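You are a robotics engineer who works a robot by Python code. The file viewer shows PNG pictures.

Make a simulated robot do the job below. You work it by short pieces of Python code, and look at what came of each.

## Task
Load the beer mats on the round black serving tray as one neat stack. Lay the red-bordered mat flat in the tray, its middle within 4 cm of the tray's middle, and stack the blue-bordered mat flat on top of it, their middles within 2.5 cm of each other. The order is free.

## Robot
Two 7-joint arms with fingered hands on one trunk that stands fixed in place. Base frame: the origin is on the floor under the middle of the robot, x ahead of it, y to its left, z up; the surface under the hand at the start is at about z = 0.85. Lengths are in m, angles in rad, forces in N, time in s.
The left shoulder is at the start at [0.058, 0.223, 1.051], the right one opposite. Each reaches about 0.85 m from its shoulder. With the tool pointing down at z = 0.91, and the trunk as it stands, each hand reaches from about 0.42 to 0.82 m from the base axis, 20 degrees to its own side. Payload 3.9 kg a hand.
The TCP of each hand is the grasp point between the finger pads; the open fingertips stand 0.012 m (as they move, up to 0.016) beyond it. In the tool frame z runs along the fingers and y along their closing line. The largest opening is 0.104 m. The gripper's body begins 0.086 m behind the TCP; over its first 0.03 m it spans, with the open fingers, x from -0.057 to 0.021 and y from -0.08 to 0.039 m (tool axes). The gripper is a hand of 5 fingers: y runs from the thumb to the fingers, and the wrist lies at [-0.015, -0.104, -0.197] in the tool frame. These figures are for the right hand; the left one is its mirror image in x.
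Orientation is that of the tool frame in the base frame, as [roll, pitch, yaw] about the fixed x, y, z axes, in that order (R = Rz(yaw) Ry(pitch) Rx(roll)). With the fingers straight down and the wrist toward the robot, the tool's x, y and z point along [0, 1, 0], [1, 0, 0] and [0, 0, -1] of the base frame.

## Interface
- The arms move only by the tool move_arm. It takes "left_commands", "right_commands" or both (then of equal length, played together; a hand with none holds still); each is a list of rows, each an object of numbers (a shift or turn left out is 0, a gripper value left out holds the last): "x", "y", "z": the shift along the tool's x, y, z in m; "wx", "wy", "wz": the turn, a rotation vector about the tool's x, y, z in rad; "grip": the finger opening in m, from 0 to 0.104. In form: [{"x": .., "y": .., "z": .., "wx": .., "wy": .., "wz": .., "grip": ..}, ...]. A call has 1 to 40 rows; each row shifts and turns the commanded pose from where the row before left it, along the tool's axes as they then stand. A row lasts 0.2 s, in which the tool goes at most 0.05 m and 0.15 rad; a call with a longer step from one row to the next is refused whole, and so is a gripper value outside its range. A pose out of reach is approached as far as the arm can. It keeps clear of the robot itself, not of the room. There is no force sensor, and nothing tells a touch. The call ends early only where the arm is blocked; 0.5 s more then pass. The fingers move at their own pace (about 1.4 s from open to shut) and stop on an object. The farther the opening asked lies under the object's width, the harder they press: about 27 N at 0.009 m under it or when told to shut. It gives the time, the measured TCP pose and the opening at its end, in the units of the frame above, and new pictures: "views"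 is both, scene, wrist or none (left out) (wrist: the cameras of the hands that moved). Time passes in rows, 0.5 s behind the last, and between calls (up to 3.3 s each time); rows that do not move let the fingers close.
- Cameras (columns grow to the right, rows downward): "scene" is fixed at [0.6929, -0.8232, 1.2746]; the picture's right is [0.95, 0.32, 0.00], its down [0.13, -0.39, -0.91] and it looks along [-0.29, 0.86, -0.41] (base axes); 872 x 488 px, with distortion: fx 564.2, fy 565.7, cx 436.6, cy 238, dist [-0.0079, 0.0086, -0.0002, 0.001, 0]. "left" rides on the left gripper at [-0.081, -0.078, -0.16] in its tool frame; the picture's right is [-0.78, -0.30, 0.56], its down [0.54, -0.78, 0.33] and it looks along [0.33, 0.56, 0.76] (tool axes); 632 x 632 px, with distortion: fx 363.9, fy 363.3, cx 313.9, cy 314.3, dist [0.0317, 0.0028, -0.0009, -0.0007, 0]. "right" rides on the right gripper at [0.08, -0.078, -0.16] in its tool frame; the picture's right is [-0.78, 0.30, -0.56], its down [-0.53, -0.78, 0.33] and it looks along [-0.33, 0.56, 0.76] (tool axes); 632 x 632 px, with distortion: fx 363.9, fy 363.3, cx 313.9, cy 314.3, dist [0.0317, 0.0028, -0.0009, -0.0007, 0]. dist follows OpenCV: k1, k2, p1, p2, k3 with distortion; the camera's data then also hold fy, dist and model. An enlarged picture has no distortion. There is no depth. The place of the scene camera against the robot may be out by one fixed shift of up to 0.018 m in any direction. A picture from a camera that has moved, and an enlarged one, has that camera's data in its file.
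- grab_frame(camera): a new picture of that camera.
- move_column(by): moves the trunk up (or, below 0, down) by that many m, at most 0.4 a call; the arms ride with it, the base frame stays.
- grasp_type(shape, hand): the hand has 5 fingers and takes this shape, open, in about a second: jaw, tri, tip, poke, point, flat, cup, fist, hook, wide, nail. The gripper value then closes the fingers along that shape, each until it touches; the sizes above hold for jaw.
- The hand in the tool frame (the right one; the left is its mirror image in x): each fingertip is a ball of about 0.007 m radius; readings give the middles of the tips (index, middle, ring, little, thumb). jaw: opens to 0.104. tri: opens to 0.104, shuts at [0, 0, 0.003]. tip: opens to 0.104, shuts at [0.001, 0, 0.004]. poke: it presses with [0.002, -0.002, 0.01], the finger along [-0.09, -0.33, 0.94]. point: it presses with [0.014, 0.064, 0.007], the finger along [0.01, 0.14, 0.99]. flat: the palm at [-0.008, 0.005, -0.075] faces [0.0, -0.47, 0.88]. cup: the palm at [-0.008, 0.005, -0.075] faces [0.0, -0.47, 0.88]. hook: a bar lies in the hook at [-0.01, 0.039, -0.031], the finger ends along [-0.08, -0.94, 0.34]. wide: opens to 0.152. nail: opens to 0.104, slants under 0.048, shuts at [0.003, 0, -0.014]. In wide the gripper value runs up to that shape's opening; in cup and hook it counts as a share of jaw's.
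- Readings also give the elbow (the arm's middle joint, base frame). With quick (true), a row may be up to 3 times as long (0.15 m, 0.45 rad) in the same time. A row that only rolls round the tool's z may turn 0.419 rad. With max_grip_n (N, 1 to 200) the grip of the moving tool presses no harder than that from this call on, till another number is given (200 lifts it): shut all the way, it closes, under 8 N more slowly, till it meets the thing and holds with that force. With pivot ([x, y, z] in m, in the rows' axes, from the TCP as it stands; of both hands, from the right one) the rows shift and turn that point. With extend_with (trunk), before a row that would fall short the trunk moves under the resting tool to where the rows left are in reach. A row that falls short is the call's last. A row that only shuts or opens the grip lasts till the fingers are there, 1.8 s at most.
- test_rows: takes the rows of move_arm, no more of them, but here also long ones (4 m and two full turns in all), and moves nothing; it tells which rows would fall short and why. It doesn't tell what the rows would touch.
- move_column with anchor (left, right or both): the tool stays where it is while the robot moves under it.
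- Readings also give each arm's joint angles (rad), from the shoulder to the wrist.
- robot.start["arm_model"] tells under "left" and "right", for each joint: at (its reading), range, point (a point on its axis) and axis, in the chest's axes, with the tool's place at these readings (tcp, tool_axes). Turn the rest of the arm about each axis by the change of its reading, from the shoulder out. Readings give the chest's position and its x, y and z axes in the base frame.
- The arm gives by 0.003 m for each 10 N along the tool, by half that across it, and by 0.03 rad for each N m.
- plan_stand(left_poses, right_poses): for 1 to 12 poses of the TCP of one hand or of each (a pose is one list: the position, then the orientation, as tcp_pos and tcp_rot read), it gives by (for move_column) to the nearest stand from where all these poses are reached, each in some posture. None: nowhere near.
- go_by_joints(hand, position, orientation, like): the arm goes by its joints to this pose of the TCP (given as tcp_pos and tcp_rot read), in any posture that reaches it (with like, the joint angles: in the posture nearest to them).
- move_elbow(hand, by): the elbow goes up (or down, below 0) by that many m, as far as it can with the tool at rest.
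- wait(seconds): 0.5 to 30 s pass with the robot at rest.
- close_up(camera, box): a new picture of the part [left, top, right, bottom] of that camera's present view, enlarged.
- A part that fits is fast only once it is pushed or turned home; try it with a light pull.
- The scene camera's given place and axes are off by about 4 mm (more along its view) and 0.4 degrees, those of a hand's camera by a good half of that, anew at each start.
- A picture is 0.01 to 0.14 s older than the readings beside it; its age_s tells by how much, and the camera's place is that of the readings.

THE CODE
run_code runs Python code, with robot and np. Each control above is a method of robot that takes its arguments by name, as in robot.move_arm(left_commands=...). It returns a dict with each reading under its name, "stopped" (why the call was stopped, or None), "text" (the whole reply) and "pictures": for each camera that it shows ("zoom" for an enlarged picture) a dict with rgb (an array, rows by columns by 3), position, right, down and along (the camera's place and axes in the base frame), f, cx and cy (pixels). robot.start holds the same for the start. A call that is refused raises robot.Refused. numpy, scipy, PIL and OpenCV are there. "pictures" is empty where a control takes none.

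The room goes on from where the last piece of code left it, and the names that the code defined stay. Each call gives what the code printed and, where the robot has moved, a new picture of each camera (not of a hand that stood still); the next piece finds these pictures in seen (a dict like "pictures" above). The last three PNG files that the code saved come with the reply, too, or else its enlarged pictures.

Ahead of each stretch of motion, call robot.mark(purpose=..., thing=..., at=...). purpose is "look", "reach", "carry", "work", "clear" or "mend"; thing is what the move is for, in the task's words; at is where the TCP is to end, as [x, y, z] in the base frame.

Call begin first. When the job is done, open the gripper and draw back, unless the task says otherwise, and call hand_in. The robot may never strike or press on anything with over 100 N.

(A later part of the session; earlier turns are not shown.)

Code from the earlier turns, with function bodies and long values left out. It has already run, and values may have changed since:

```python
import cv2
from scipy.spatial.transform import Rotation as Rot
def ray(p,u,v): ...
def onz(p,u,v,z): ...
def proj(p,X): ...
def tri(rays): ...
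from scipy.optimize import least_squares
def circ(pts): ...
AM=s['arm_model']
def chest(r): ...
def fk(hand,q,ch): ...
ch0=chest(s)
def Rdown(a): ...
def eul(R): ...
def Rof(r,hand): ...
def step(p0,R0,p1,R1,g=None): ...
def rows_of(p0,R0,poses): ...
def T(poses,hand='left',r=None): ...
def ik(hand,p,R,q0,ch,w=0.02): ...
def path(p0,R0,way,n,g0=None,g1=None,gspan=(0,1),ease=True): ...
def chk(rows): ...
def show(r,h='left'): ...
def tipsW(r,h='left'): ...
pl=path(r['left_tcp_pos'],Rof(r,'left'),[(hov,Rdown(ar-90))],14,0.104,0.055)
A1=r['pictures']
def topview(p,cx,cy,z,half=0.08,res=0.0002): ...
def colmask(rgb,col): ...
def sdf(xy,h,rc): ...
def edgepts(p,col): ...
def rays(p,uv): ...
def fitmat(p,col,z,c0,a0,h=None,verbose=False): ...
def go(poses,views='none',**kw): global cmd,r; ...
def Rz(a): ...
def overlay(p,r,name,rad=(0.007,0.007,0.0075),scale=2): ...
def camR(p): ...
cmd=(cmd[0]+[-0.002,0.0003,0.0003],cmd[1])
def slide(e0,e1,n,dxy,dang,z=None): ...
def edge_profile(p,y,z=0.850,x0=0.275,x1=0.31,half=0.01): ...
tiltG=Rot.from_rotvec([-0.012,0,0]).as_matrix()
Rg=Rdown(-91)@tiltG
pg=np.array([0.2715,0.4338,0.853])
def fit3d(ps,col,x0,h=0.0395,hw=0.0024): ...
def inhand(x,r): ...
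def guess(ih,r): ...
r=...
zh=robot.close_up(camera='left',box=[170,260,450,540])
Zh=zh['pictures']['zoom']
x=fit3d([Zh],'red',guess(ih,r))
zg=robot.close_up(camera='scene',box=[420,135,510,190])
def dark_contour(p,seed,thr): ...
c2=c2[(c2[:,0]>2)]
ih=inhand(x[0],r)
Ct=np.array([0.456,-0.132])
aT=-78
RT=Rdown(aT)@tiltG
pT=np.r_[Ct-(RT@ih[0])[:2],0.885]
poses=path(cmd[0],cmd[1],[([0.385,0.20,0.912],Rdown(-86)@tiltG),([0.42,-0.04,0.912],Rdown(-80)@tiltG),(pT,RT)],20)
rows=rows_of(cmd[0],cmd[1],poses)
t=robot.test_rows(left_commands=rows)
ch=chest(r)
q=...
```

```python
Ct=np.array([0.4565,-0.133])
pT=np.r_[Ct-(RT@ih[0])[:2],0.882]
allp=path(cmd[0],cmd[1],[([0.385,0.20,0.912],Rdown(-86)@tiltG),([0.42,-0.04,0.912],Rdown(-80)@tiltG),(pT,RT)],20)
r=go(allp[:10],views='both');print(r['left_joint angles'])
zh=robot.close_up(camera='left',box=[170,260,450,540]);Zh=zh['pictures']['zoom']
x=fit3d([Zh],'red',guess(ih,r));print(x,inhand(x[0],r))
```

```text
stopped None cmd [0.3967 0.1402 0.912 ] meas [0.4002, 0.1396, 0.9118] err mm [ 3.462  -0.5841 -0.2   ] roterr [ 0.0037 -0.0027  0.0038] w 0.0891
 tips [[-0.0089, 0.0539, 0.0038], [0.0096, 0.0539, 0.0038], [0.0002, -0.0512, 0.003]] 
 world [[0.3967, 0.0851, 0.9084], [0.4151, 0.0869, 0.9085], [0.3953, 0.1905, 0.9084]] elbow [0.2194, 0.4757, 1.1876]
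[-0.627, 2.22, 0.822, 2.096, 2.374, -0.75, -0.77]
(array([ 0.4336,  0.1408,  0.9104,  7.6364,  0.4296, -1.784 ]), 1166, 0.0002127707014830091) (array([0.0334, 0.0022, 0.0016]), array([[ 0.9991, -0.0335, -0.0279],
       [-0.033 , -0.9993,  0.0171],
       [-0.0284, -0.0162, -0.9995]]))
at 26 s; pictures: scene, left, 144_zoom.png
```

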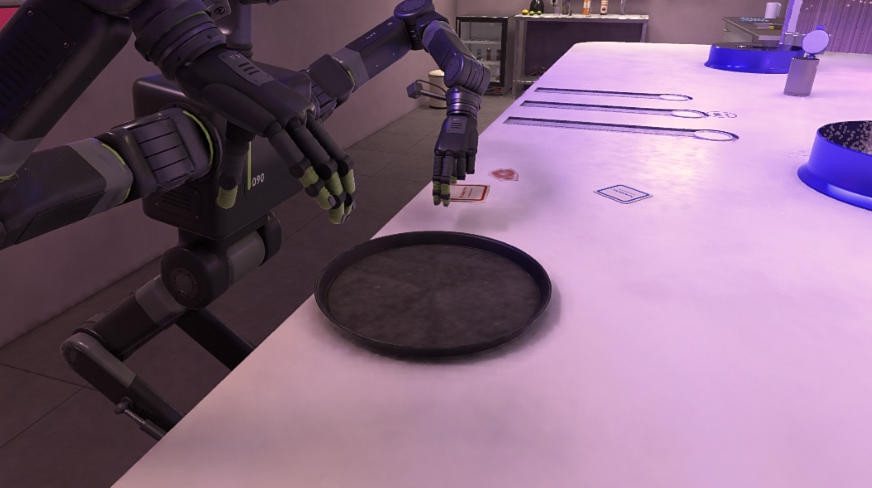

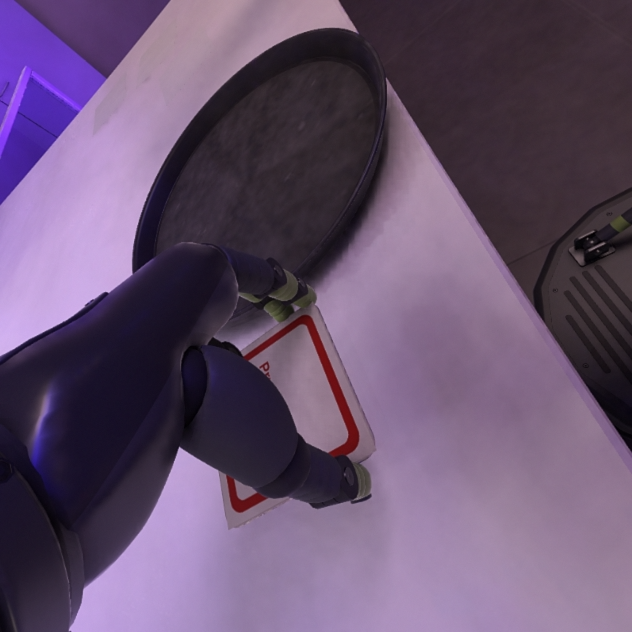

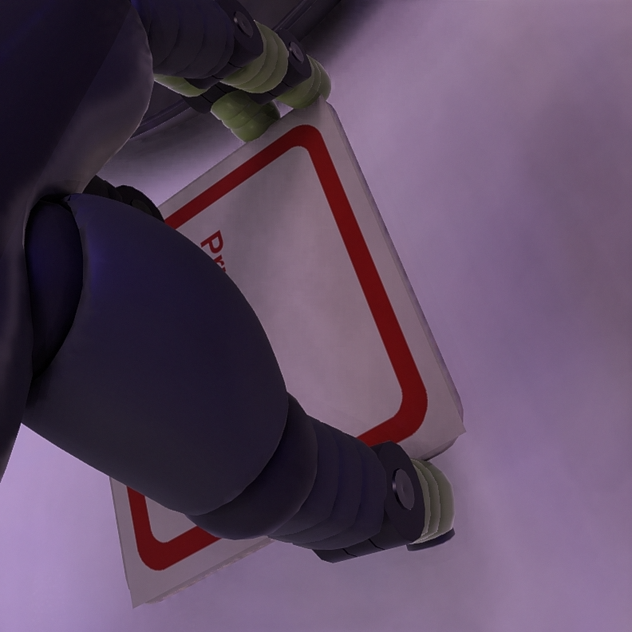

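```python
rest=allp[10:]
t=robot.test_rows(left_commands=rows_of(cmd[0],cmd[1],rest+[(np.r_[pT[:2],0.863],RT)]));print(t['text'])
if t['text'].startswith('every row'):
    r=go(rest,views='both');print(r['left_joint angles'],r['chest position'])
    zh=robot.close_up(camera='left',box=[170,260,450,540]);Zh=zh['pictures']['zoom']
    x=fit3d([Zh],'red',guess(ih,r));print(x,inhand(x[0],r))
    zg=robot.close_up(camera='scene',box=[300,200,570,370]);Zg=zg['pictures']['zoom']
```

```text
left hand would fall short: row 5, 6, 7, 8, 9, 10 (row 5: joint 1, 2 at its end (1 is at the shoulder); short by 0.02 m and 0.0 rad; another posture of the arm reaches the last pose; with extend_with the robot looks for a place from which the rows are in reach)
left fingertips at the last pose, as now bent (base frame): [[0.427, -0.193, 0.858], [0.444, -0.189, 0.858], [0.447, -0.127, 0.926], [0.459, -0.124, 0.931], [0.413, -0.088, 0.859]]
at 26 s; pictures: scene
```

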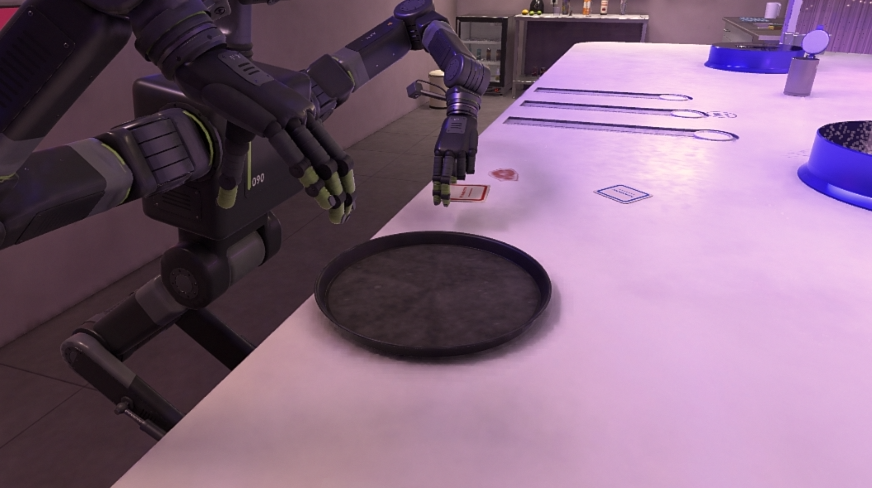

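```python
q0=np.array(r['left_joint angles']);ch=chest(r)
qn=np.array([1.6021,0.2634,-1.3812,1.7814,1.2913,-1.1266,0.3004])
def jpath(q0,q1):
    for t in np.linspace(0,1,11):
        p,R,pts=fk('left',q0+(q1-q0)*t,ch)
        print(round(t,1),p,'tilt',round(np.degrees(np.arccos(np.clip(-R[2,2],-1,1))),1),'head',round(np.degrees(np.arctan2(R[1,1],R[0,1]))),'elbow',pts[3])
for seed in (qn,np.array([2.3,0.2,-1.7,1.8,2.0,-0.6,-0.3])):
    q1,e,er,el=ik('left',np.array([0.423,-0.136,0.93]),RT,seed,ch);print(q1,e,er,el);jpath(q0,q1)
# rows: back toward the singular place and on to the tray, in one call
for yb in (0.22,0.28,0.34,0.40):
    ps=path(cmd[0],cmd[1],[([0.36 if yb<0.3 else 0.33,yb,0.912],Rdown(-85)@tiltG),([0.41,0.10,0.914],Rdown(-82)@tiltG),([0.42,-0.04,0.912],Rdown(-80)@tiltG),(pT,RT)],30)
    print(yb,robot.test_rows(left_commands=rows_of(cmd[0],cmd[1],ps))['text'].split('\n')[0])
print(robot.test_rows(left_commands=rows_of(cmd[0],cmd[1],rest))['text'].split('\n')[0])
```

```text
[ 1.6966  0.1867 -1.2824  1.7197  1.462  -1.202   0.1709] 4.732627363057365e-06 0.00019472903021143818 [0.3827 0.261  1.0423]
0.0 [0.3976 0.1367 0.913 ] tilt 0.0 head -84 elbow [0.2165 0.4707 1.1881]
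0.1 [0.4269 0.2226 0.9316] tilt 3.2 head -68 elbow [0.152  0.5092 1.1706]
0.2 [0.4355 0.2864 0.934 ] tilt 6.9 head -55 elbow [0.1027 0.5349 1.1268]
0.3 [0.4392 0.3161 0.9191] tilt 13.3 head -45 elbow [0.0784 0.5461 1.0659]
0.4 [0.4492 0.3065 0.8966] tilt 21.1 head -39 elbow [0.0843 0.5422 1.0005]
0.5 [0.4667 0.2594 0.8802] tilt 28.3 head -38 elbow [0.1191 0.5233 0.9444]
0.6 [0.4836 0.1834 0.8792] tilt 32.8 head -42 elbow [0.176  0.4904 0.9092]
0.7 [0.4889 0.092  0.8934] tilt 32.8 head -50 elbow [0.2435 0.4452 0.9025]
0.8 [ 0.4765 -0.      0.9136] tilt 27.4 head -61 elbow [0.3084 0.39   0.9261]
0.9 [ 0.4502 -0.079   0.928 ] tilt 16.3 head -71 elbow [0.3579 0.3276 0.9758]
1.0 [ 0.423 -0.136  0.93 ] tilt 0.3 head -78 elbow [0.3827 0.261  1.0423]
[ 2.262   0.1669 -1.9281  1.7194  2.045  -0.61    0.0331] 5.167683575809738e-06 0.00027912738916093454 [0.3434 0.2545 1.2072]
0.0 [0.3976 0.1367 0.913 ] tilt 0.0 head -84 elbow [0.2165 0.4707 1.1881]
0.1 [0.4322 0.2206 0.9396] tilt 5.9 head -65 elbow [0.145  0.51   1.1741]
0.2 [0.4462 0.2771 0.9503] tilt 14.7 head -50 elbow [0.0939 0.5358 1.1278]
0.3 [0.458  0.2925 0.9456] tilt 25.9 head -39 elbow [0.0764 0.5463 1.0635]
0.4 [0.4762 0.262  0.9393] tilt 37.4 head -32 elbow [0.0969 0.5409 1.0005]
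0.5 [0.4943 0.1912 0.9452] tilt 46.3 head -32 elbow [0.1497 0.5199 0.9576]
0.6 [0.4974 0.0953 0.9645] tilt 50.3 head -39 elbow [0.2205 0.4847 0.9482]
0.7 [ 0.4765 -0.0048  0.9836] tilt 47.3 head -52 elbow [0.2908 0.4376 0.9769]
0.8 [ 0.4402 -0.087   0.9842] tilt 37.2 head -66 elbow [0.3422 0.3815 1.039 ]
0.9 [ 0.4134 -0.1336  0.9604] tilt 21.1 head -76 elbow [0.3615 0.3194 1.1214]
1.0 [ 0.423 -0.136  0.93 ] tilt 0.3 head -78 elbow [0.3434 0.2545 1.2072]
0.22 left hand would fall short: row 21, 22, 23, 24, 25, 26, 27, 28, 29, 30 (row 21: joint 1, 2 at its end (1 is at the shoulder); short by 0.016 m and 0.0 rad; another posture of the arm reaches the last pose; with extend_with the robot looks for a place from which the rows are in reach)
0.28 left hand would fall short: row 22, 23, 24, 25, 26, 27, 28, 29, 30 (row 22: joint 1, 2 at its end (1 is at the shoulder); short by 0.009 m and 0.0 rad; another posture of the arm reaches the last pose; with extend_with the robot looks for a place from which the rows are in reach)
0.34 every row is in reach
0.4 left hand would fall short: row 24, 25, 26, 27, 28, 29, 30 (row 24: joint 1, 2 at its end (1 is at the shoulder); short by 0.015 m and 0.0 rad; another posture of the arm reaches the last pose; with extend_with the robot looks for a place from which the rows are in reach)
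left hand would fall short: row 5, 6, 7, 8, 9, 10 (row 5: joint 1, 2 at its end (1 is at the shoulder); short by 0.02 m and 0.0 rad; another posture of the arm reaches the last pose; with extend_with the robot looks for a place from which the rows are in reach)
at 26 s; pictures: scene
```

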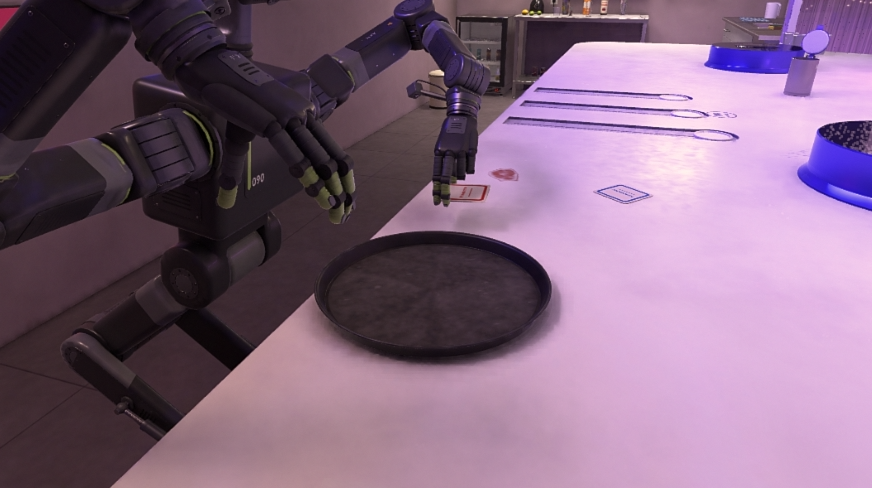

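```python
corn=np.array([ih[0]+ih[1]@np.array([a,b,0]) for a in(-.047,.047) for b in(-.047,.047)]+[[-.009,.06,.012],[.01,.06,.012],[0,-.058,.011]])
def clear(q0,q1):
    lo=9;el=9;dev=0;tl=0;p0=fk('left',q0,ch)[0];p1=fk('left',q1,ch)[0];lr=9
    for t in np.linspace(0,1,41):
        p,R,pts=fk('left',q0+(q1-q0)*t,ch);W=p+corn@R.T
        lo=min(lo,W[:,2].min())
        if p[1]<0.12: lr=min(lr,W[:,2].min())
        e=pts[3];el=min(el,np.hypot(max(0.29-e[0],0),e[2]-0.85))
        s_=np.clip((p-p0)@(p1-p0)/((p1-p0)@(p1-p0)),0,1);dev=max(dev,np.linalg.norm(p-p0-s_*(p1-p0)));tl=max(tl,np.degrees(np.arccos(min(1,-R[2,2]))))
    return dict(lowest=round(lo,3),lowest_near_tray=round(lr,3),elbow_to_counter=round(el,3),dev=round(dev,3),tilt=round(tl))
for z0 in (0.912,0.95):
  qs,_,_,_=ik('left',np.r_[fk('left',q0,ch)[0][:2],z0],cmd[1],q0,ch)
  for z1 in (0.93,0.96):
    for j1 in (1.9,2.1,2.3):
        seed=qn+(np.array([2.262,0.1669,-1.9281,1.7194,2.045,-0.61,0.0331])-qn)*(j1-1.6)/0.66
        q1,e,er,el=ik('left',np.array([0.423,-0.136,z1]),RT,seed,ch)
        print(z0,z1,q1.round(2),el.round(3),clear(qs,q1))
```

```text
0.912 0.93 [ 1.95  0.22 -1.58  1.72  1.68 -0.93  0.17] [0.374 0.272 1.12 ] {'lowest': np.float64(0.855), 'lowest_near_tray': np.float64(0.867), 'elbow_to_counter': np.float64(0.092), 'dev': np.float64(0.179), 'tilt': 40}
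0.912 0.93 [ 2.13  0.2  -1.78  1.72  1.87 -0.74  0.12] [0.359 0.266 1.171] {'lowest': np.float64(0.871), 'lowest_near_tray': np.float64(0.885), 'elbow_to_counter': np.float64(0.106), 'dev': np.float64(0.174), 'tilt': 46}
0.912 0.93 [ 2.29  0.16 -1.96  1.72  2.09 -0.58  0.01] [0.339 0.251 1.215] {'lowest': np.float64(0.884), 'lowest_near_tray': np.float64(0.896), 'elbow_to_counter': np.float64(0.114), 'dev': np.float64(0.169), 'tilt': 51}
0.912 0.96 [ 2.    0.22 -1.53  1.69  1.74 -0.98  0.15] [0.371 0.27  1.133] {'lowest': np.float64(0.872), 'lowest_near_tray': np.float64(0.888), 'elbow_to_counter': np.float64(0.096), 'dev': np.float64(0.181), 'tilt': 41}
0.912 0.96 [ 2.17  0.21 -1.73  1.69  1.92 -0.8   0.09] [0.354 0.267 1.182] {'lowest': np.float64(0.886), 'lowest_near_tray': np.float64(0.904), 'elbow_to_counter': np.float64(0.111), 'dev': np.float64(0.177), 'tilt': 46}
0.912 0.96 [ 2.32  0.17 -1.91  1.69  2.14 -0.65 -0.02] [0.334 0.256 1.223] {'lowest': np.float64(0.897), 'lowest_near_tray': np.float64(0.918), 'elbow_to_counter': np.float64(0.118), 'dev': np.float64(0.173), 'tilt': 51}
0.95 0.93 [ 1.95  0.22 -1.58  1.72  1.68 -0.93  0.17] [0.374 0.272 1.12 ] {'lowest': np.float64(0.872), 'lowest_near_tray': np.float64(0.88), 'elbow_to_counter': np.float64(0.095), 'dev': np.float64(0.179), 'tilt': 41}
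0.95 0.93 [ 2.13  0.2  -1.78  1.72  1.87 -0.74  0.12] [0.359 0.266 1.171] {'lowest': np.float64(0.889), 'lowest_near_tray': np.float64(0.899), 'elbow_to_counter': np.float64(0.11), 'dev': np.float64(0.174), 'tilt': 46}
0.95 0.93 [ 2.29  0.16 -1.96  1.72  2.09 -0.58  0.01] [0.339 0.251 1.215] {'lowest': np.float64(0.905), 'lowest_near_tray': np.float64(0.913), 'elbow_to_counter': np.float64(0.117), 'dev': np.float64(0.168), 'tilt': 52}
0.95 0.96 [ 2.    0.22 -1.53  1.69  1.74 -0.98  0.15] [0.371 0.27  1.133] {'lowest': np.float64(0.889), 'lowest_near_tray': np.float64(0.901), 'elbow_to_counter': np.float64(0.1), 'dev': np.float64(0.181), 'tilt': 41}
0.95 0.96 [ 2.17  0.21 -1.73  1.69  1.92 -0.8   0.09] [0.354 0.267 1.182] {'lowest': np.float64(0.905), 'lowest_near_tray': np.float64(0.918), 'elbow_to_counter': np.float64(0.114), 'dev': np.float64(0.175), 'tilt': 46}
0.95 0.96 [ 2.32  0.17 -1.91  1.69  2.14 -0.65 -0.02] [0.334 0.256 1.223] {'lowest': np.float64(0.919), 'lowest_near_tray': np.float64(0.934), 'elbow_to_counter': np.float64(0.122), 'dev': np.float64(0.17), 'tilt': 52}
at 26 s; pictures: none, as the robot has not moved
```

```python
robot.mark(purpose='carry',thing='red-bordered mat',at=[0.423,-0.136,0.865])
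r=go(path(cmd[0],cmd[1],[(cmd[0]+[0,0,0.045],cmd[1])],3))
ch=chest(r)
pj=np.array([0.423,-0.137,0.965])
q1,e,er,el=ik('left',pj,RT,np.array([2.25,0.19,-1.82,1.69,2.03,-0.72,0.04]),ch)
print(q1,clear(np.array(r['left_joint angles']),q1))
r=robot.go_by_joints(hand='left',position=pj.tolist(),orientation=eul(RT).tolist(),like=q1.tolist());show(r)
cmd=(pj.copy(),RT)
zh=robot.close_up(camera='left',box=[170,260,450,540]);Zh=zh['pictures']['zoom']
x=fit3d([Zh],'red',guess(ih,r));print(x,inhand(x[0],r))
```

```text
stopped None cmd [0.3967 0.1402 0.957 ] meas [0.398, 0.1399, 0.9559] err mm [ 1.262  -0.2841 -1.1   ] roterr [ 0.0037 -0.0027  0.0038] w 0.0891
 tips [[-0.0089, 0.0539, 0.0038], [0.0096, 0.0539, 0.0038], [0.0002, -0.0512, 0.003]] 
 world [[0.3945, 0.0854, 0.9525], [0.4129, 0.0872, 0.9526], [0.3931, 0.1908, 0.9525]] elbow [0.2103, 0.4754, 1.1994]
[ 2.2513  0.1906 -1.8163  1.6842  2.0398 -0.7339  0.0364] {'lowest': np.float64(0.919), 'lowest_near_tray': np.float64(0.931), 'elbow_to_counter': np.float64(0.12), 'dev': np.float64(0.173), 'tilt': 49}
Traceback (most recent call last):
  File "code32", line 8, in <module>
    r=robot.go_by_joints(hand='left',position=pj.tolist(),orientation=eul(RT).tolist(),like=q1.tolist());show(r)
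Refused: it found no way there; nothing moved
at 27 s; pictures: scene, left
```

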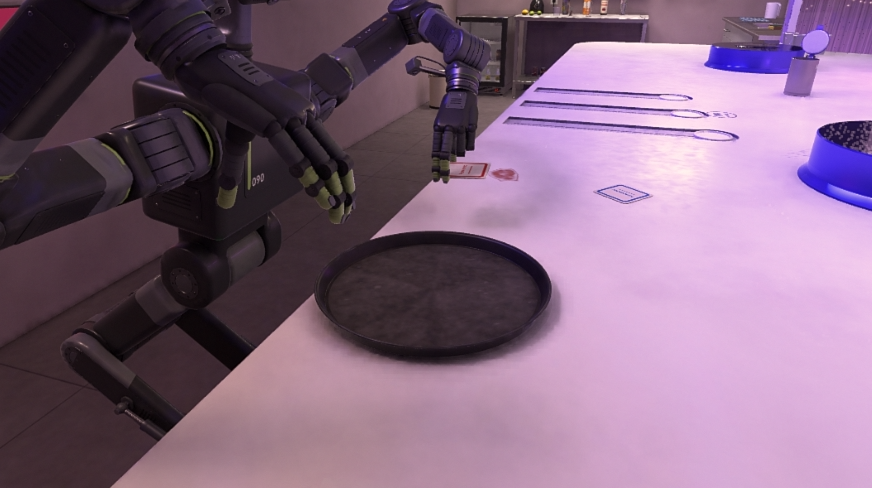

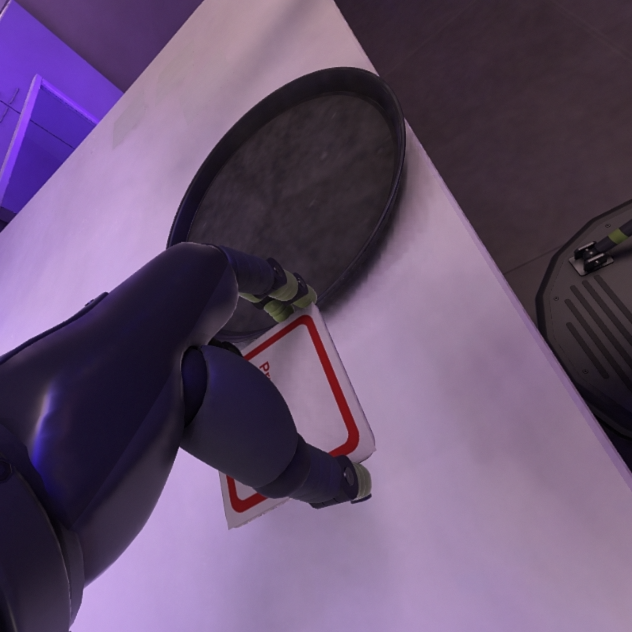

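```python
q0=np.array(r['left_joint angles']);print(q0)
res=[]
for y1 in (-0.137,-0.05,0.05,0.14,0.25):
  for x1 in (0.42,0.48):
   for a in (-90,-78,-50):
    for j1 in (0.9,1.3,1.7,2.1):
        p1=np.array([x1,y1,0.975]);R1=Rdown(a)@tiltG
        seed=np.array([j1,0.3+2.2*(y1+0.137),-1.3-(j1-1.65)*1.0,1.8,1.6,-1.1,0.0])
        q1,e,er,el=ik('left',p1,R1,seed,ch)
        if e<1e-3 and er<0.01 and q1[1]<1.5:
            c=clear(q0,q1);res.append((y1,x1,a,q1.round(2),el.round(2),c))
for t in res:
    c=t[-1]
    if c['elbow_to_counter']>0.09 and c['lowest']>0.88 and c['dev']<0.2: print(t[:3],t[3],t[4],[float(v) for v in c.values()])
```

```text
174, 31.0]
(-0.05, 0.42, -90) [ 1.97  0.45 -1.48  1.78  1.97 -1.07 -0.24] [0.35 0.34 1.12] [0.918, 0.931, 0.129, 0.169, 35.0]
(-0.05, 0.42, -78) [ 1.83  0.45 -1.29  1.86  1.69 -1.2   0.1 ] [0.36 0.34 1.08] [0.905, 0.919, 0.115, 0.169, 31.0]
(-0.05, 0.42, -78) [ 2.05  0.48 -1.55  1.86  1.85 -0.99  0.05] [0.34 0.35 1.14] [0.921, 0.934, 0.14, 0.164, 36.0]
(-0.05, 0.42, -50) [ 1.89  0.43 -1.33  2.    1.38 -1.3   0.77] [0.36 0.34 1.1 ] [0.895, 0.913, 0.119, 0.163, 30.0]
(-0.05, 0.42, -50) [ 2.17  0.45 -1.62  2.    1.52 -1.03  0.8 ] [0.33 0.34 1.18] [0.914, 0.928, 0.147, 0.157, 36.0]
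(-0.05, 0.48, -90) [ 1.93  0.38 -1.45  1.53  2.   -1.15 -0.43] [0.36 0.32 1.11] [0.898, 0.917, 0.115, 0.198, 36.0]
(-0.05, 0.48, -78) [ 1.81  0.39 -1.28  1.63  1.72 -1.22 -0.1 ] [0.37 0.33 1.08] [0.89, 0.907, 0.105, 0.197, 32.0]
(-0.05, 0.48, -78) [ 1.99  0.42 -1.52  1.63  1.9  -1.05 -0.15] [0.35 0.33 1.13] [0.902, 0.916, 0.126, 0.19, 36.0]
(-0.05, 0.48, -50) [ 1.88  0.4  -1.36  1.8   1.41 -1.24  0.58] [0.36 0.33 1.1 ] [0.884, 0.904, 0.114, 0.186, 31.0]
(-0.05, 0.48, -50) [ 2.13  0.42 -1.65  1.8   1.58 -1.    0.6 ] [0.34 0.33 1.17] [0.899, 0.914, 0.139, 0.179, 37.0]
(0.05, 0.42, -90) [ 1.56  0.62 -0.94  1.89  1.8  -1.48 -0.28] [0.33 0.39 1.01] [0.914, 0.938, 0.112, 0.171, 21.0]
(0.05, 0.42, -90) [ 1.75  0.7  -1.19  1.89  1.93 -1.31 -0.34] [0.32 0.42 1.06] [0.924, 0.942, 0.144, 0.167, 24.0]
(0.05, 0.42, -90) [ 1.97  0.74 -1.47  1.89  2.07 -1.14 -0.42] [0.31 0.42 1.11] [0.932, 0.944, 0.17, 0.163, 28.0]
(0.05, 0.42, -78) [ 1.58  0.66 -0.96  1.98  1.7  -1.43 -0.05] [0.33 0.41 1.02] [0.915, 0.941, 0.121, 0.166, 20.0]
(0.05, 0.42, -78) [ 1.8   0.74 -1.24  1.98  1.82 -1.23 -0.08] [0.31 0.43 1.07] [0.925, 0.945, 0.155, 0.162, 23.0]
(0.05, 0.42, -78) [ 2.04  0.77 -1.54  1.98  1.96 -1.05 -0.15] [0.29 0.43 1.13] [0.933, 0.948, 0.181, 0.159, 27.0]
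(0.05, 0.42, -50) [ 1.63  0.67 -1.    2.14  1.41 -1.48  0.56] [0.32 0.41 1.03] [0.906, 0.94, 0.127, 0.161, 18.0]
(0.05, 0.42, -50) [ 1.88  0.75 -1.3   2.14  1.51 -1.26  0.58] [0.31 0.43 1.09] [0.917, 0.939, 0.165, 0.156, 22.0]
(0.05, 0.42, -50) [ 2.18  0.77 -1.65  2.14  1.62 -1.02  0.58] [0.28 0.43 1.16] [0.926, 0.942, 0.193, 0.152, 27.0]
(0.05, 0.48, -90) [ 1.74  0.61 -1.2   1.65  1.92 -1.37 -0.5 ] [0.34 0.39 1.06] [0.909, 0.935, 0.129, 0.197, 26.0]
(0.05, 0.48, -90) [ 1.92  0.64 -1.45  1.65  2.08 -1.22 -0.57] [0.33 0.4  1.1 ] [0.914, 0.936, 0.152, 0.191, 29.0]
(0.05, 0.48, -78) [ 1.6   0.58 -0.98  1.74  1.68 -1.45 -0.21] [0.34 0.39 1.02] [0.903, 0.932, 0.111, 0.196, 22.0]
(0.05, 0.48, -78) [ 1.78  0.66 -1.24  1.74  1.83 -1.27 -0.25] [0.33 0.4  1.07] [0.911, 0.939, 0.14, 0.19, 25.0]
(0.05, 0.48, -78) [ 1.98  0.69 -1.52  1.74  1.99 -1.11 -0.31] [0.32 0.41 1.12] [0.917, 0.938, 0.163, 0.185, 29.0]
(0.05, 0.48, -50) [ 1.63  0.62 -1.03  1.93  1.4  -1.44  0.39] [0.33 0.4  1.03] [0.897, 0.932, 0.12, 0.186, 19.0]
(0.05, 0.48, -50) [ 1.86  0.7  -1.33  1.93  1.52 -1.23  0.41] [0.32 0.41 1.09] [0.906, 0.934, 0.154, 0.18, 23.0]
(0.05, 0.48, -50) [ 2.13  0.71 -1.66  1.93  1.66 -1.    0.4 ] [0.3  0.42 1.15] [0.913, 0.932, 0.179, 0.174, 29.0]
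(0.14, 0.42, -90) [ 1.36  0.74 -0.64  1.91  1.83 -1.7  -0.42] [0.3  0.43 0.97] [0.923, 9.0, 0.109, 0.178, 14.0]
(0.14, 0.42, -90) [ 1.51  0.85 -0.86  1.91  1.93 -1.55 -0.47] [0.28 0.45 1.01] [0.928, 9.0, 0.144, 0.173, 15.0]
(0.14, 0.42, -90) [ 1.73  0.93 -1.16  1.91  2.05 -1.39 -0.54] [0.27 0.47 1.06] [0.932, 9.0, 0.18, 0.17, 18.0]
(0.14, 0.42, -90) [ 1.98  0.97 -1.49  1.91  2.18 -1.24 -0.62] [0.25 0.48 1.1 ] [0.934, 9.0, 0.207, 0.167, 21.0]
(0.14, 0.42, -78) [ 1.36  0.79 -0.64  1.99  1.75 -1.62 -0.22] [0.29 0.44 0.98] [0.926, 9.0, 0.117, 0.172, 13.0]
(0.14, 0.42, -78) [ 1.52  0.9  -0.88  1.99  1.84 -1.46 -0.25] [0.27 0.47 1.02] [0.932, 9.0, 0.155, 0.168, 14.0]
(0.14, 0.42, -78) [ 1.76  0.99 -1.19  1.99  1.96 -1.29 -0.31] [0.25 0.48 1.06] [0.936, 9.0, 0.192, 0.165, 17.0]
(0.14, 0.42, -78) [ 2.05  1.02 -1.54  1.99  2.08 -1.15 -0.39] [0.24 0.49 1.11] [0.938, 9.0, 0.218, 0.163, 20.0]
(0.14, 0.42, -50) [ 1.38  0.84 -0.67  2.18  1.5  -1.6   0.32] [0.28 0.46 0.99] [0.927, 9.0, 0.13, 0.166, 10.0]
(0.14, 0.42, -50) [ 1.57  0.96 -0.92  2.18  1.57 -1.42  0.33] [0.26 0.48 1.03] [0.932, 9.0, 0.171, 0.162, 12.0]
(0.14, 0.42, -50) [ 1.86  1.04 -1.27  2.18  1.66 -1.24  0.32] [0.24 0.49 1.08] [0.936, 9.0, 0.209, 0.16, 15.0]
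(0.14, 0.42, -50) [ 2.19  1.06 -1.65  2.18  1.75 -1.06  0.29] [0.22 0.49 1.13] [0.936, 9.0, 0.234, 0.158, 19.0]
(0.14, 0.48, -90) [ 1.93  0.85 -1.46  1.66  2.16 -1.31 -0.74] [0.28 0.45 1.1 ] [0.92, 9.0, 0.183, 0.194, 23.0]
(0.14, 0.48, -78) [ 1.55  0.79 -0.92  1.76  1.8  -1.5  -0.39] [0.3  0.44 1.02] [0.92, 9.0, 0.139, 0.198, 16.0]
(0.14, 0.48, -78) [ 1.75  0.87 -1.2   1.76  1.93 -1.34 -0.44] [0.28 0.46 1.06] [0.924, 9.0, 0.171, 0.193, 19.0]
(0.14, 0.48, -78) [ 1.98  0.9  -1.52  1.76  2.08 -1.19 -0.51] [0.27 0.46 1.11] [0.925, 9.0, 0.195, 0.188, 23.0]
(0.14, 0.48, -50) [ 1.41  0.76 -0.72  1.96  1.44 -1.58  0.18] [0.3  0.44 0.99] [0.916, 9.0, 0.119, 0.193, 12.0]
(0.14, 0.48, -50) [ 1.59  0.87 -0.97  1.96  1.54 -1.41  0.19] [0.28 0.46 1.03] [0.921, 9.0, 0.155, 0.187, 14.0]
(0.14, 0.48, -50) [ 1.84  0.94 -1.29  1.96  1.65 -1.23  0.19] [0.26 0.47 1.08] [0.924, 9.0, 0.191, 0.183, 17.0]
(0.14, 0.48, -50) [ 2.13  0.96 -1.66  1.96  1.77 -1.04  0.16] [0.25 0.47 1.13] [0.924, 9.0, 0.215, 0.178, 22.0]
(0.25, 0.42, -90) [ 1.28  0.98 -0.52  1.82  1.96 -1.78 -0.68] [0.24 0.49 0.98] [0.942, 9.0, 0.142, 0.096, 8.0]
(0.25, 0.42, -90) [ 1.44  1.09 -0.79  1.82  2.06 -1.65 -0.74] [0.22 0.5  1.02] [0.943, 9.0, 0.181, 0.093, 9.0]
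(0.25, 0.42, -90) [ 1.71  1.17 -1.15  1.82  2.17 -1.52 -0.82] [0.2  0.51 1.06] [0.941, 9.0, 0.219, 0.092, 11.0]
(0.25, 0.42, -90) [ 2.02  1.2  -1.54  1.82  2.27 -1.42 -0.9 ] [0.19 0.52 1.09] [0.936, 9.0, 0.244, 0.092, 15.0]
(0.25, 0.42, -78) [ 1.25  1.05 -0.51  1.9   1.91 -1.67 -0.5 ] [0.22 0.5  0.99] [0.946, 9.0, 0.154, 0.089, 7.0]
(0.25, 0.42, -78) [ 1.44  1.16 -0.8   1.9   2.   -1.53 -0.56] [0.2  0.51 1.02] [0.946, 9.0, 0.195, 0.086, 8.0]
(0.25, 0.42, -78) [ 1.74  1.23 -1.18  1.9   2.1  -1.41 -0.63] [0.18 0.52 1.06] [0.945, 9.0, 0.233, 0.087, 10.0]
(0.25, 0.42, -78) [ 2.07  1.25 -1.58  1.9   2.19 -1.31 -0.69] [0.17 0.52 1.09] [0.941, 9.0, 0.256, 0.089, 14.0]
(0.25, 0.42, -50) [ 1.23  1.17 -0.52  2.09  1.71 -1.51 -0.01] [0.18 0.52 1.  ] [0.946, 9.0, 0.183, 0.077, 4.0]
(0.25, 0.42, -50) [ 1.47  1.28 -0.83  2.09  1.78 -1.37 -0.04] [0.17 0.53 1.04] [0.946, 9.0, 0.223, 0.077, 5.0]
(0.25, 0.42, -50) [ 1.81  1.33 -1.23  2.09  1.85 -1.26 -0.07] [0.15 0.53 1.07] [0.946, 9.0, 0.255, 0.082, 8.0]
(0.25, 0.42, -50) [ 2.18  1.34 -1.65  2.09  1.9  -1.17 -0.09] [0.14 0.53 1.09] [0.946, 9.0, 0.274, 0.086, 11.0]
(0.25, 0.48, -90) [ 1.38  0.85 -0.61  1.57  1.86 -1.83 -0.79] [0.27 0.46 0.99] [0.927, 9.0, 0.131, 0.142, 11.0]
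(0.25, 0.48, -90) [ 1.51  0.94 -0.84  1.57  1.97 -1.71 -0.84] [0.26 0.47 1.02] [0.928, 9.0, 0.161, 0.136, 12.0]
(0.25, 0.48, -90) [ 1.71  1.01 -1.15  1.57  2.1  -1.58 -0.9 ] [0.25 0.49 1.05] [0.926, 9.0, 0.192, 0.131, 14.0]
(0.25, 0.48, -90) [ 1.95  1.04 -1.49  1.57  2.24 -1.47 -0.98] [0.24 0.49 1.09] [0.921, 9.0, 0.215, 0.127, 18.0]
(0.25, 0.48, -78) [ 1.36  0.91 -0.6   1.66  1.81 -1.72 -0.6 ] [0.26 0.47 0.99] [0.933, 9.0, 0.139, 0.133, 10.0]
(0.25, 0.48, -78) [ 1.5   1.   -0.85  1.66  1.92 -1.59 -0.64] [0.24 0.49 1.02] [0.934, 9.0, 0.172, 0.128, 11.0]
(0.25, 0.48, -78) [ 1.73  1.08 -1.18  1.66  2.05 -1.46 -0.7 ] [0.23 0.5  1.06] [0.932, 9.0, 0.204, 0.124, 14.0]
(0.25, 0.48, -78) [ 1.99  1.1  -1.54  1.66  2.17 -1.34 -0.77] [0.22 0.5  1.09] [0.927, 9.0, 0.227, 0.121, 17.0]
(0.25, 0.48, -50) [ 1.32  1.02 -0.61  1.88  1.61 -1.55 -0.1 ] [0.23 0.49 0.99] [0.94, 9.0, 0.156, 0.12, 7.0]
(0.25, 0.48, -50) [ 1.52  1.12 -0.89  1.88  1.71 -1.4  -0.12] [0.21 0.51 1.03] [0.941, 9.0, 0.195, 0.116, 8.0]
(0.25, 0.48, -50) [ 1.8   1.18 -1.26  1.88  1.81 -1.26 -0.14] [0.2  0.52 1.07] [0.939, 9.0, 0.229, 0.115, 11.0]
(0.25, 0.48, -50) [ 2.12  1.2  -1.65  1.88  1.91 -1.14 -0.18] [0.19 0.52 1.1 ] [0.935, 9.0, 0.25, 0.114, 15.0]
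at 27 s; pictures: none, as the robot has not moved
```

```python
cands=[(-0.05,-78,[2.05,0.48,-1.55,1.86,1.85,-0.99,0.05]),(0.05,-78,[1.8,0.74,-1.24,1.98,1.82,-1.23,-0.08]),(0.14,-78,[1.76,0.99,-1.19,1.99,1.96,-1.29,-0.31]),(0.14,-65,[1.55,0.93,-0.9,2.08,1.7,-1.44,0.04]),(0.25,-78,[1.44,1.16,-0.8,1.9,2.0,-1.53,-0.56])]
for y1,a,lk in cands:
    pj=np.array([0.42,y1,0.975]);Rj=Rdown(a)@tiltG
    try:
        r=robot.go_by_joints(hand='left',position=pj.tolist(),orientation=eul(Rj).tolist(),like=lk)
    except robot.Refused as e:
        print(y1,a,'refused',e);continue
    show(r);cmd=(pj.copy(),Rj)
    zh=robot.close_up(camera='left',box=[170,260,450,540]);Zh=zh['pictures']['zoom']
    x=fit3d([Zh],'red',guess(ih,r));print(x,inhand(x[0],r))
    break
```

```text
-0.05 -78 refused it found no way there; nothing moved
0.05 -78 refused it found no way there; nothing moved
0.14 -78 refused it found no way there; nothing moved
0.14 -65 refused it found no way there; nothing moved
0.25 -78 refused it found no way there; nothing moved
at 27 s; pictures: scene
```

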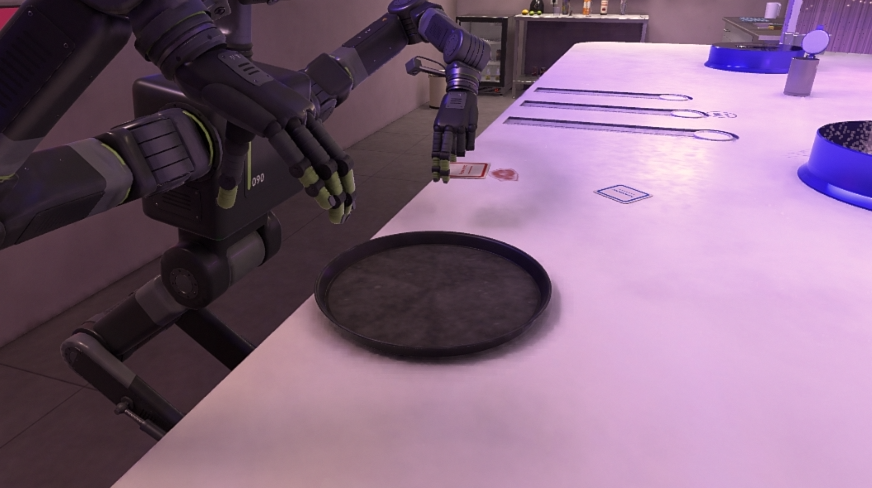

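```python
def sim(q,poses,ch,sub=2,w=0.02,show_=True):
    p0,R0,_=fk('left',q,ch);out=[]
    for P_ in poses:
        for k in range(1,sub+1):
            p=p0+(P_[0]-p0)*k/sub;R=R0@Rot.from_rotvec(Rot.from_matrix(R0.T@P_[1]).as_rotvec()*k/sub).as_matrix()
            q,e,er,el=ik('left',p,R,q,ch,w)
        p0,R0=P_[0],P_[1];out.append((q,e,el))
    return out
o=sim(np.array([1.152,1.337,-0.141,1.913,1.428,-1.836,0.379]),pl,ch0)
print('model',o[-1][0],o[-1][2],' real [0.038, 1.103, 0.731, 1.871, 1.695, -1.751, -0.681]')
print(q0)
def evalpath(way,n,verbose=False):
    ps=path(cmd[0],cmd[1],way,n);rows=rows_of(cmd[0],cmd[1],ps)
    o=sim(q0,ps,ch,sub=1)
    clr=min(np.hypot(max(0.29-e[2][0],0),e[2][2]-0.85) for e in o)
    t=robot.test_rows(left_commands=rows)['text'].split('\n')[0][:60]
    print(np.round(chk(rows),3),'model err',round(max(e[1] for e in o),3),'elbow clr',round(clr,3),o[-1][0].round(2),'|',t)
    if verbose:
        for P_,e in zip(ps,o): print(P_[0],e[0].round(2),e[2])
    return ps
for xb,yb,zb,a in [(0.33,0.28,0.93,-50),(0.33,0.34,0.93,-50),(0.36,0.36,0.93,-40),(0.36,0.36,0.91,-20),(0.33,0.34,0.912,-85),(0.38,0.42,0.92,-45)]:
    print(xb,yb,zb,a,end=' ')
    evalpath([([xb,yb,zb],Rdown(a)@tiltG),([0.43,0.15,0.925],Rdown((a-78)/2)@tiltG),([0.425,-0.04,0.915],Rdown(-75)@tiltG),(pT,RT)],32)
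```

```text
model [ 0.3074  0.938   0.6744  1.8622  1.5454 -1.9783 -0.6678] [0.0989 0.4942 0.871 ]  real [0.038, 1.103, 0.731, 1.871, 1.695, -1.751, -0.681]
[-0.55   2.217  0.876  2.063  2.44  -0.857 -0.745]
0.33 0.28 0.93 -50 [0.036 0.075] model err 0.057 elbow clr 0.265 [-1.15  2.57  1.22  2.08  1.13 -0.22  0.58] | left hand would fall short: row 24, 25, 26, 27, 28, 29, 30, 
0.33 0.34 0.93 -50 [0.04  0.074] model err 0.057 elbow clr 0.265 [-1.15  2.57  1.22  2.08  1.13 -0.22  0.58] | every row is in reach
0.36 0.36 0.93 -40 [0.043 0.088] model err 0.057 elbow clr 0.265 [-1.15  2.57  1.22  2.08  1.13 -0.22  0.58] | left hand would fall short: row 25, 26, 27, 28, 29, 30, 31, 
0.36 0.36 0.91 -20 [0.048 0.109] model err 0.057 elbow clr 0.265 [-1.15  2.57  1.22  2.08  1.13 -0.22  0.58] | left hand would fall short: row 26, 27, 28, 29, 30, 31, 32 (
0.33 0.34 0.912 -85 [0.04  0.017] model err 0.057 elbow clr 0.265 [-1.15  2.57  1.22  2.08  1.13 -0.22  0.58] | left hand would fall short: row 25, 26, 27, 28, 29, 30, 31, 
0.38 0.42 0.92 -45 [0.046 0.078] model err 0.057 elbow clr 0.265 [-1.15  2.57  1.22  2.08  1.13 -0.22  0.58] | every row is in reach
at 27 s; pictures: scene
```

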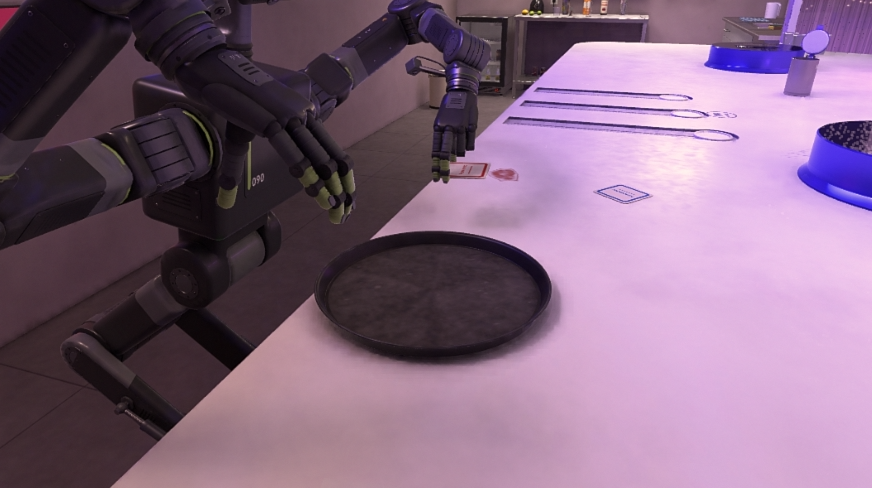

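```python
def ik_elbow(p,R,q,ch,ze):
    rg=np.array(AM['left']['range'])
    z0=fk('left',q,ch)[2][3][2]
    for zz in np.linspace(z0,ze,12)[1:]:
        qq=q.copy()
        def f(q):
            pp,RR,pts=fk('left',q,ch)
            return np.r_[(pp-p)*10,Rot.from_matrix(R.T@RR).as_rotvec(),(pts[3][2]-zz)*3,0.01*(q-qq)]
        q=least_squares(f,np.clip(q,rg[:,0]+1e-3,rg[:,1]-1e-3),bounds=(rg[:,0],rg[:,1])).x
    return q,fk('left',q,ch)[2][3]
for xb,yb,zb,a in [(0.33,0.25,0.957,-50),(0.33,0.29,0.957,-50),(0.33,0.33,0.957,-50),(0.36,0.30,0.957,-30),(0.36,0.35,0.957,-40)]:
    pb=np.array([xb,yb,zb]);Rb=Rdown(a)@tiltG
    ps=path(cmd[0],cmd[1],[(pb,Rb)],10);o=sim(q0,ps,ch,sub=1);qb=o[-1][0]
    print('--',xb,yb,zb,a,qb.round(2),o[-1][2])
    for ze in (1.01,0.98,0.95):
        qe,el=ik_elbow(pb,Rb,qb,ch,ze)
        ps2=path(pb,Rb,[([0.41,0.10,0.957],Rdown((a-78)/2)@tiltG),([0.423,-0.06,0.93],Rdown(-75)@tiltG),(pT,RT)],20)
        o2=sim(qe,ps2,ch,sub=1)
        clr=min(np.hypot(max(0.29-e[2][0],0),e[2][2]-0.85) for e in o2)
        print('  ',ze,qe.round(2),el,'-> err',round(max(e[1] for e in o2),3),'clr',round(clr,3),o2[-1][0].round(2),o2[-1][2])
```

```text
-- 0.33 0.25 0.957 -50 [-0.04  1.55  0.66  2.39  1.9  -1.23 -0.01] [0.0736 0.5466 1.0527]
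   1.01 [ 0.57  1.4   0.13  2.39  1.84 -1.39  0.04] [0.0964 0.5422 1.01  ] -> err 0.0 clr 0.08 [ 1.33  0.08 -1.02  1.74  1.15 -1.45  0.07] [0.3624 0.2297 0.9303]
   0.98 [ 0.63  1.29  0.12  2.39  1.8  -1.51  0.07] [0.1153 0.5341 0.98  ] -> err 0.0 clr 0.075 [ 1.32  0.07 -1.    1.74  1.14 -1.47  0.06] [0.3606 0.2265 0.9255]
   0.95 [ 0.68  1.16  0.14  2.39  1.76 -1.63  0.1 ] [0.1371 0.521  0.95  ] -> err 0.0 clr 0.068 [ 1.29  0.06 -0.97  1.74  1.11 -1.5   0.04] [0.3574 0.2211 0.9179]
-- 0.33 0.29 0.957 -50 [-0.11  1.41  0.79  2.32  1.91 -1.39 -0.13] [0.0602 0.5447 1.0116]
   1.01 [-0.09  1.41  0.77  2.32  1.91 -1.39 -0.13] [0.0611 0.5445 1.01  ] -> err 0.057 clr 0.265 [-1.15  2.57  1.22  2.08  1.13 -0.22  0.58] [0.3348 0.3814 1.1148]
   0.98 [ 0.24  1.32  0.51  2.32  1.86 -1.51 -0.09] [0.0798 0.5386 0.98  ] -> err 0.057 clr 0.259 [-1.15  2.57  1.22  2.08  1.13 -0.22  0.58] [0.3348 0.3814 1.1148]
   0.95 [ 0.42  1.21  0.41  2.32  1.82 -1.64 -0.06] [0.1021 0.5281 0.95  ] -> err 0.0 clr 0.073 [ 1.31  0.07 -0.99  1.74  1.13 -1.48  0.05] [0.3594 0.2245 0.9226]
-- 0.33 0.33 0.957 -50 [-0.17  1.33  0.89  2.23  1.92 -1.5  -0.26] [0.0485 0.5409 0.9879]
   1.01 [-0.49  1.37  1.16  2.23  1.96 -1.42 -0.29] [0.0352 0.5438 1.01  ] -> err 0.057 clr 0.265 [-1.15  2.57  1.22  2.08  1.13 -0.22  0.58] [0.3348 0.3814 1.1148]
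   0.98 [-0.07  1.31  0.82  2.23  1.91 -1.53 -0.25] [0.0537 0.5394 0.98  ] -> err 0.057 clr 0.265 [-1.15  2.57  1.22  2.08  1.13 -0.22  0.58] [0.3348 0.3814 1.1148]
   0.95 [ 0.2   1.22  0.63  2.23  1.85 -1.66 -0.21] [0.0761 0.5308 0.95  ] -> err 0.057 clr 0.24 [-1.15  2.57  1.22  2.08  1.13 -0.22  0.58] [0.3348 0.3814 1.1148]
-- 0.36 0.3 0.957 -30 [-0.    1.45  0.66  2.34  1.68 -1.36  0.24] [0.0683 0.5457 1.0227]
   1.01 [ 0.18  1.41  0.5   2.34  1.67 -1.41  0.25] [0.0754 0.544  1.01  ] -> err 0.057 clr 0.265 [-1.15  2.57  1.22  2.08  1.13 -0.22  0.58] [0.3348 0.3814 1.1148]
   0.98 [ 0.41  1.31  0.34  2.34  1.62 -1.53  0.26] [0.0941 0.5373 0.98  ] -> err 0.0 clr 0.075 [ 1.31  0.07 -1.    1.74  1.14 -1.47  0.06] [0.3604 0.2262 0.925 ]
   0.95 [ 0.53  1.19  0.29  2.34  1.58 -1.66  0.26] [0.1161 0.5257 0.95  ] -> err 0.0 clr 0.067 [ 1.29  0.05 -0.97  1.74  1.11 -1.5   0.04] [0.3569 0.2202 0.9167]
-- 0.36 0.35 0.957 -40 [-0.14  1.36  0.84  2.17  1.81 -1.45 -0.15] [0.0537 0.5426 0.9969]
   1.01 [-0.35  1.39  1.    2.17  1.84 -1.4  -0.16] [0.0462 0.5444 1.01  ] -> err 0.057 clr 0.265 [-1.15  2.57  1.22  2.08  1.13 -0.22  0.58] [0.3348 0.3814 1.1148]
   0.98 [ 0.05  1.32  0.69  2.17  1.78 -1.52 -0.14] [0.0642 0.5393 0.98  ] -> err 0.057 clr 0.265 [-1.15  2.57  1.22  2.08  1.13 -0.22  0.58] [0.3348 0.3814 1.1148]
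   0.95 [ 0.28  1.22  0.54  2.17  1.72 -1.65 -0.11] [0.0861 0.53   0.95  ] -> err 0.0 clr 0.076 [ 1.32  0.07 -1.    1.74  1.14 -1.47  0.06] [0.3608 0.2268 0.926 ]
at 27 s; pictures: none, as the robot has not moved
```

```python
pb=np.array([0.328,0.258,0.957]);Rb=Rdown(-50)@tiltG
robot.mark(purpose='mend',thing='red-bordered mat',at=pb.tolist())
r=go(path(cmd[0],cmd[1],[(pb,Rb)],7));print(r['left_joint angles'])
qb=np.array(r['left_joint angles']);ch=chest(r)
for ze in (1.02,1.0,0.98,0.96): print(ze,ik_elbow(pb,Rb,qb,ch,ze))
```

```text
stopped None cmd [0.328 0.258 0.957] meas [0.3307, 0.2577, 0.9593] err mm [ 2.7 -0.3  2.3] roterr [ 0.0063 -0.0038  0.0009] w 0.089
 tips [[-0.0089, 0.0539, 0.0038], [0.0096, 0.0539, 0.0038], [0.0002, -0.0512, 0.003]] 
 world [[0.3586, 0.2107, 0.956], [0.3728, 0.2226, 0.9561], [0.2979, 0.297, 0.9558]] elbow [0.0749, 0.5507, 1.0457]
[0.082, 1.529, 0.564, 2.389, 1.902, -1.265, -0.01]
1.02 (array([ 0.3804,  1.4427,  0.2982,  2.3903,  1.8694, -1.3483,  0.0093]), array([0.0835, 0.5472, 1.02  ]))
1.0 (array([ 0.4968,  1.371 ,  0.2202,  2.3903,  1.8417, -1.4244,  0.032 ]), array([0.0953, 0.5435, 1.    ]))
0.98 (array([ 0.5641,  1.2955,  0.1932,  2.3903,  1.8149, -1.5043,  0.0532]), array([0.1083, 0.5379, 0.98  ]))
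0.96 (array([ 0.6136,  1.2157,  0.1867,  2.3903,  1.7885, -1.589 ,  0.0731]), array([0.1226, 0.5301, 0.96  ]))
at 29 s; pictures: scene, left
```

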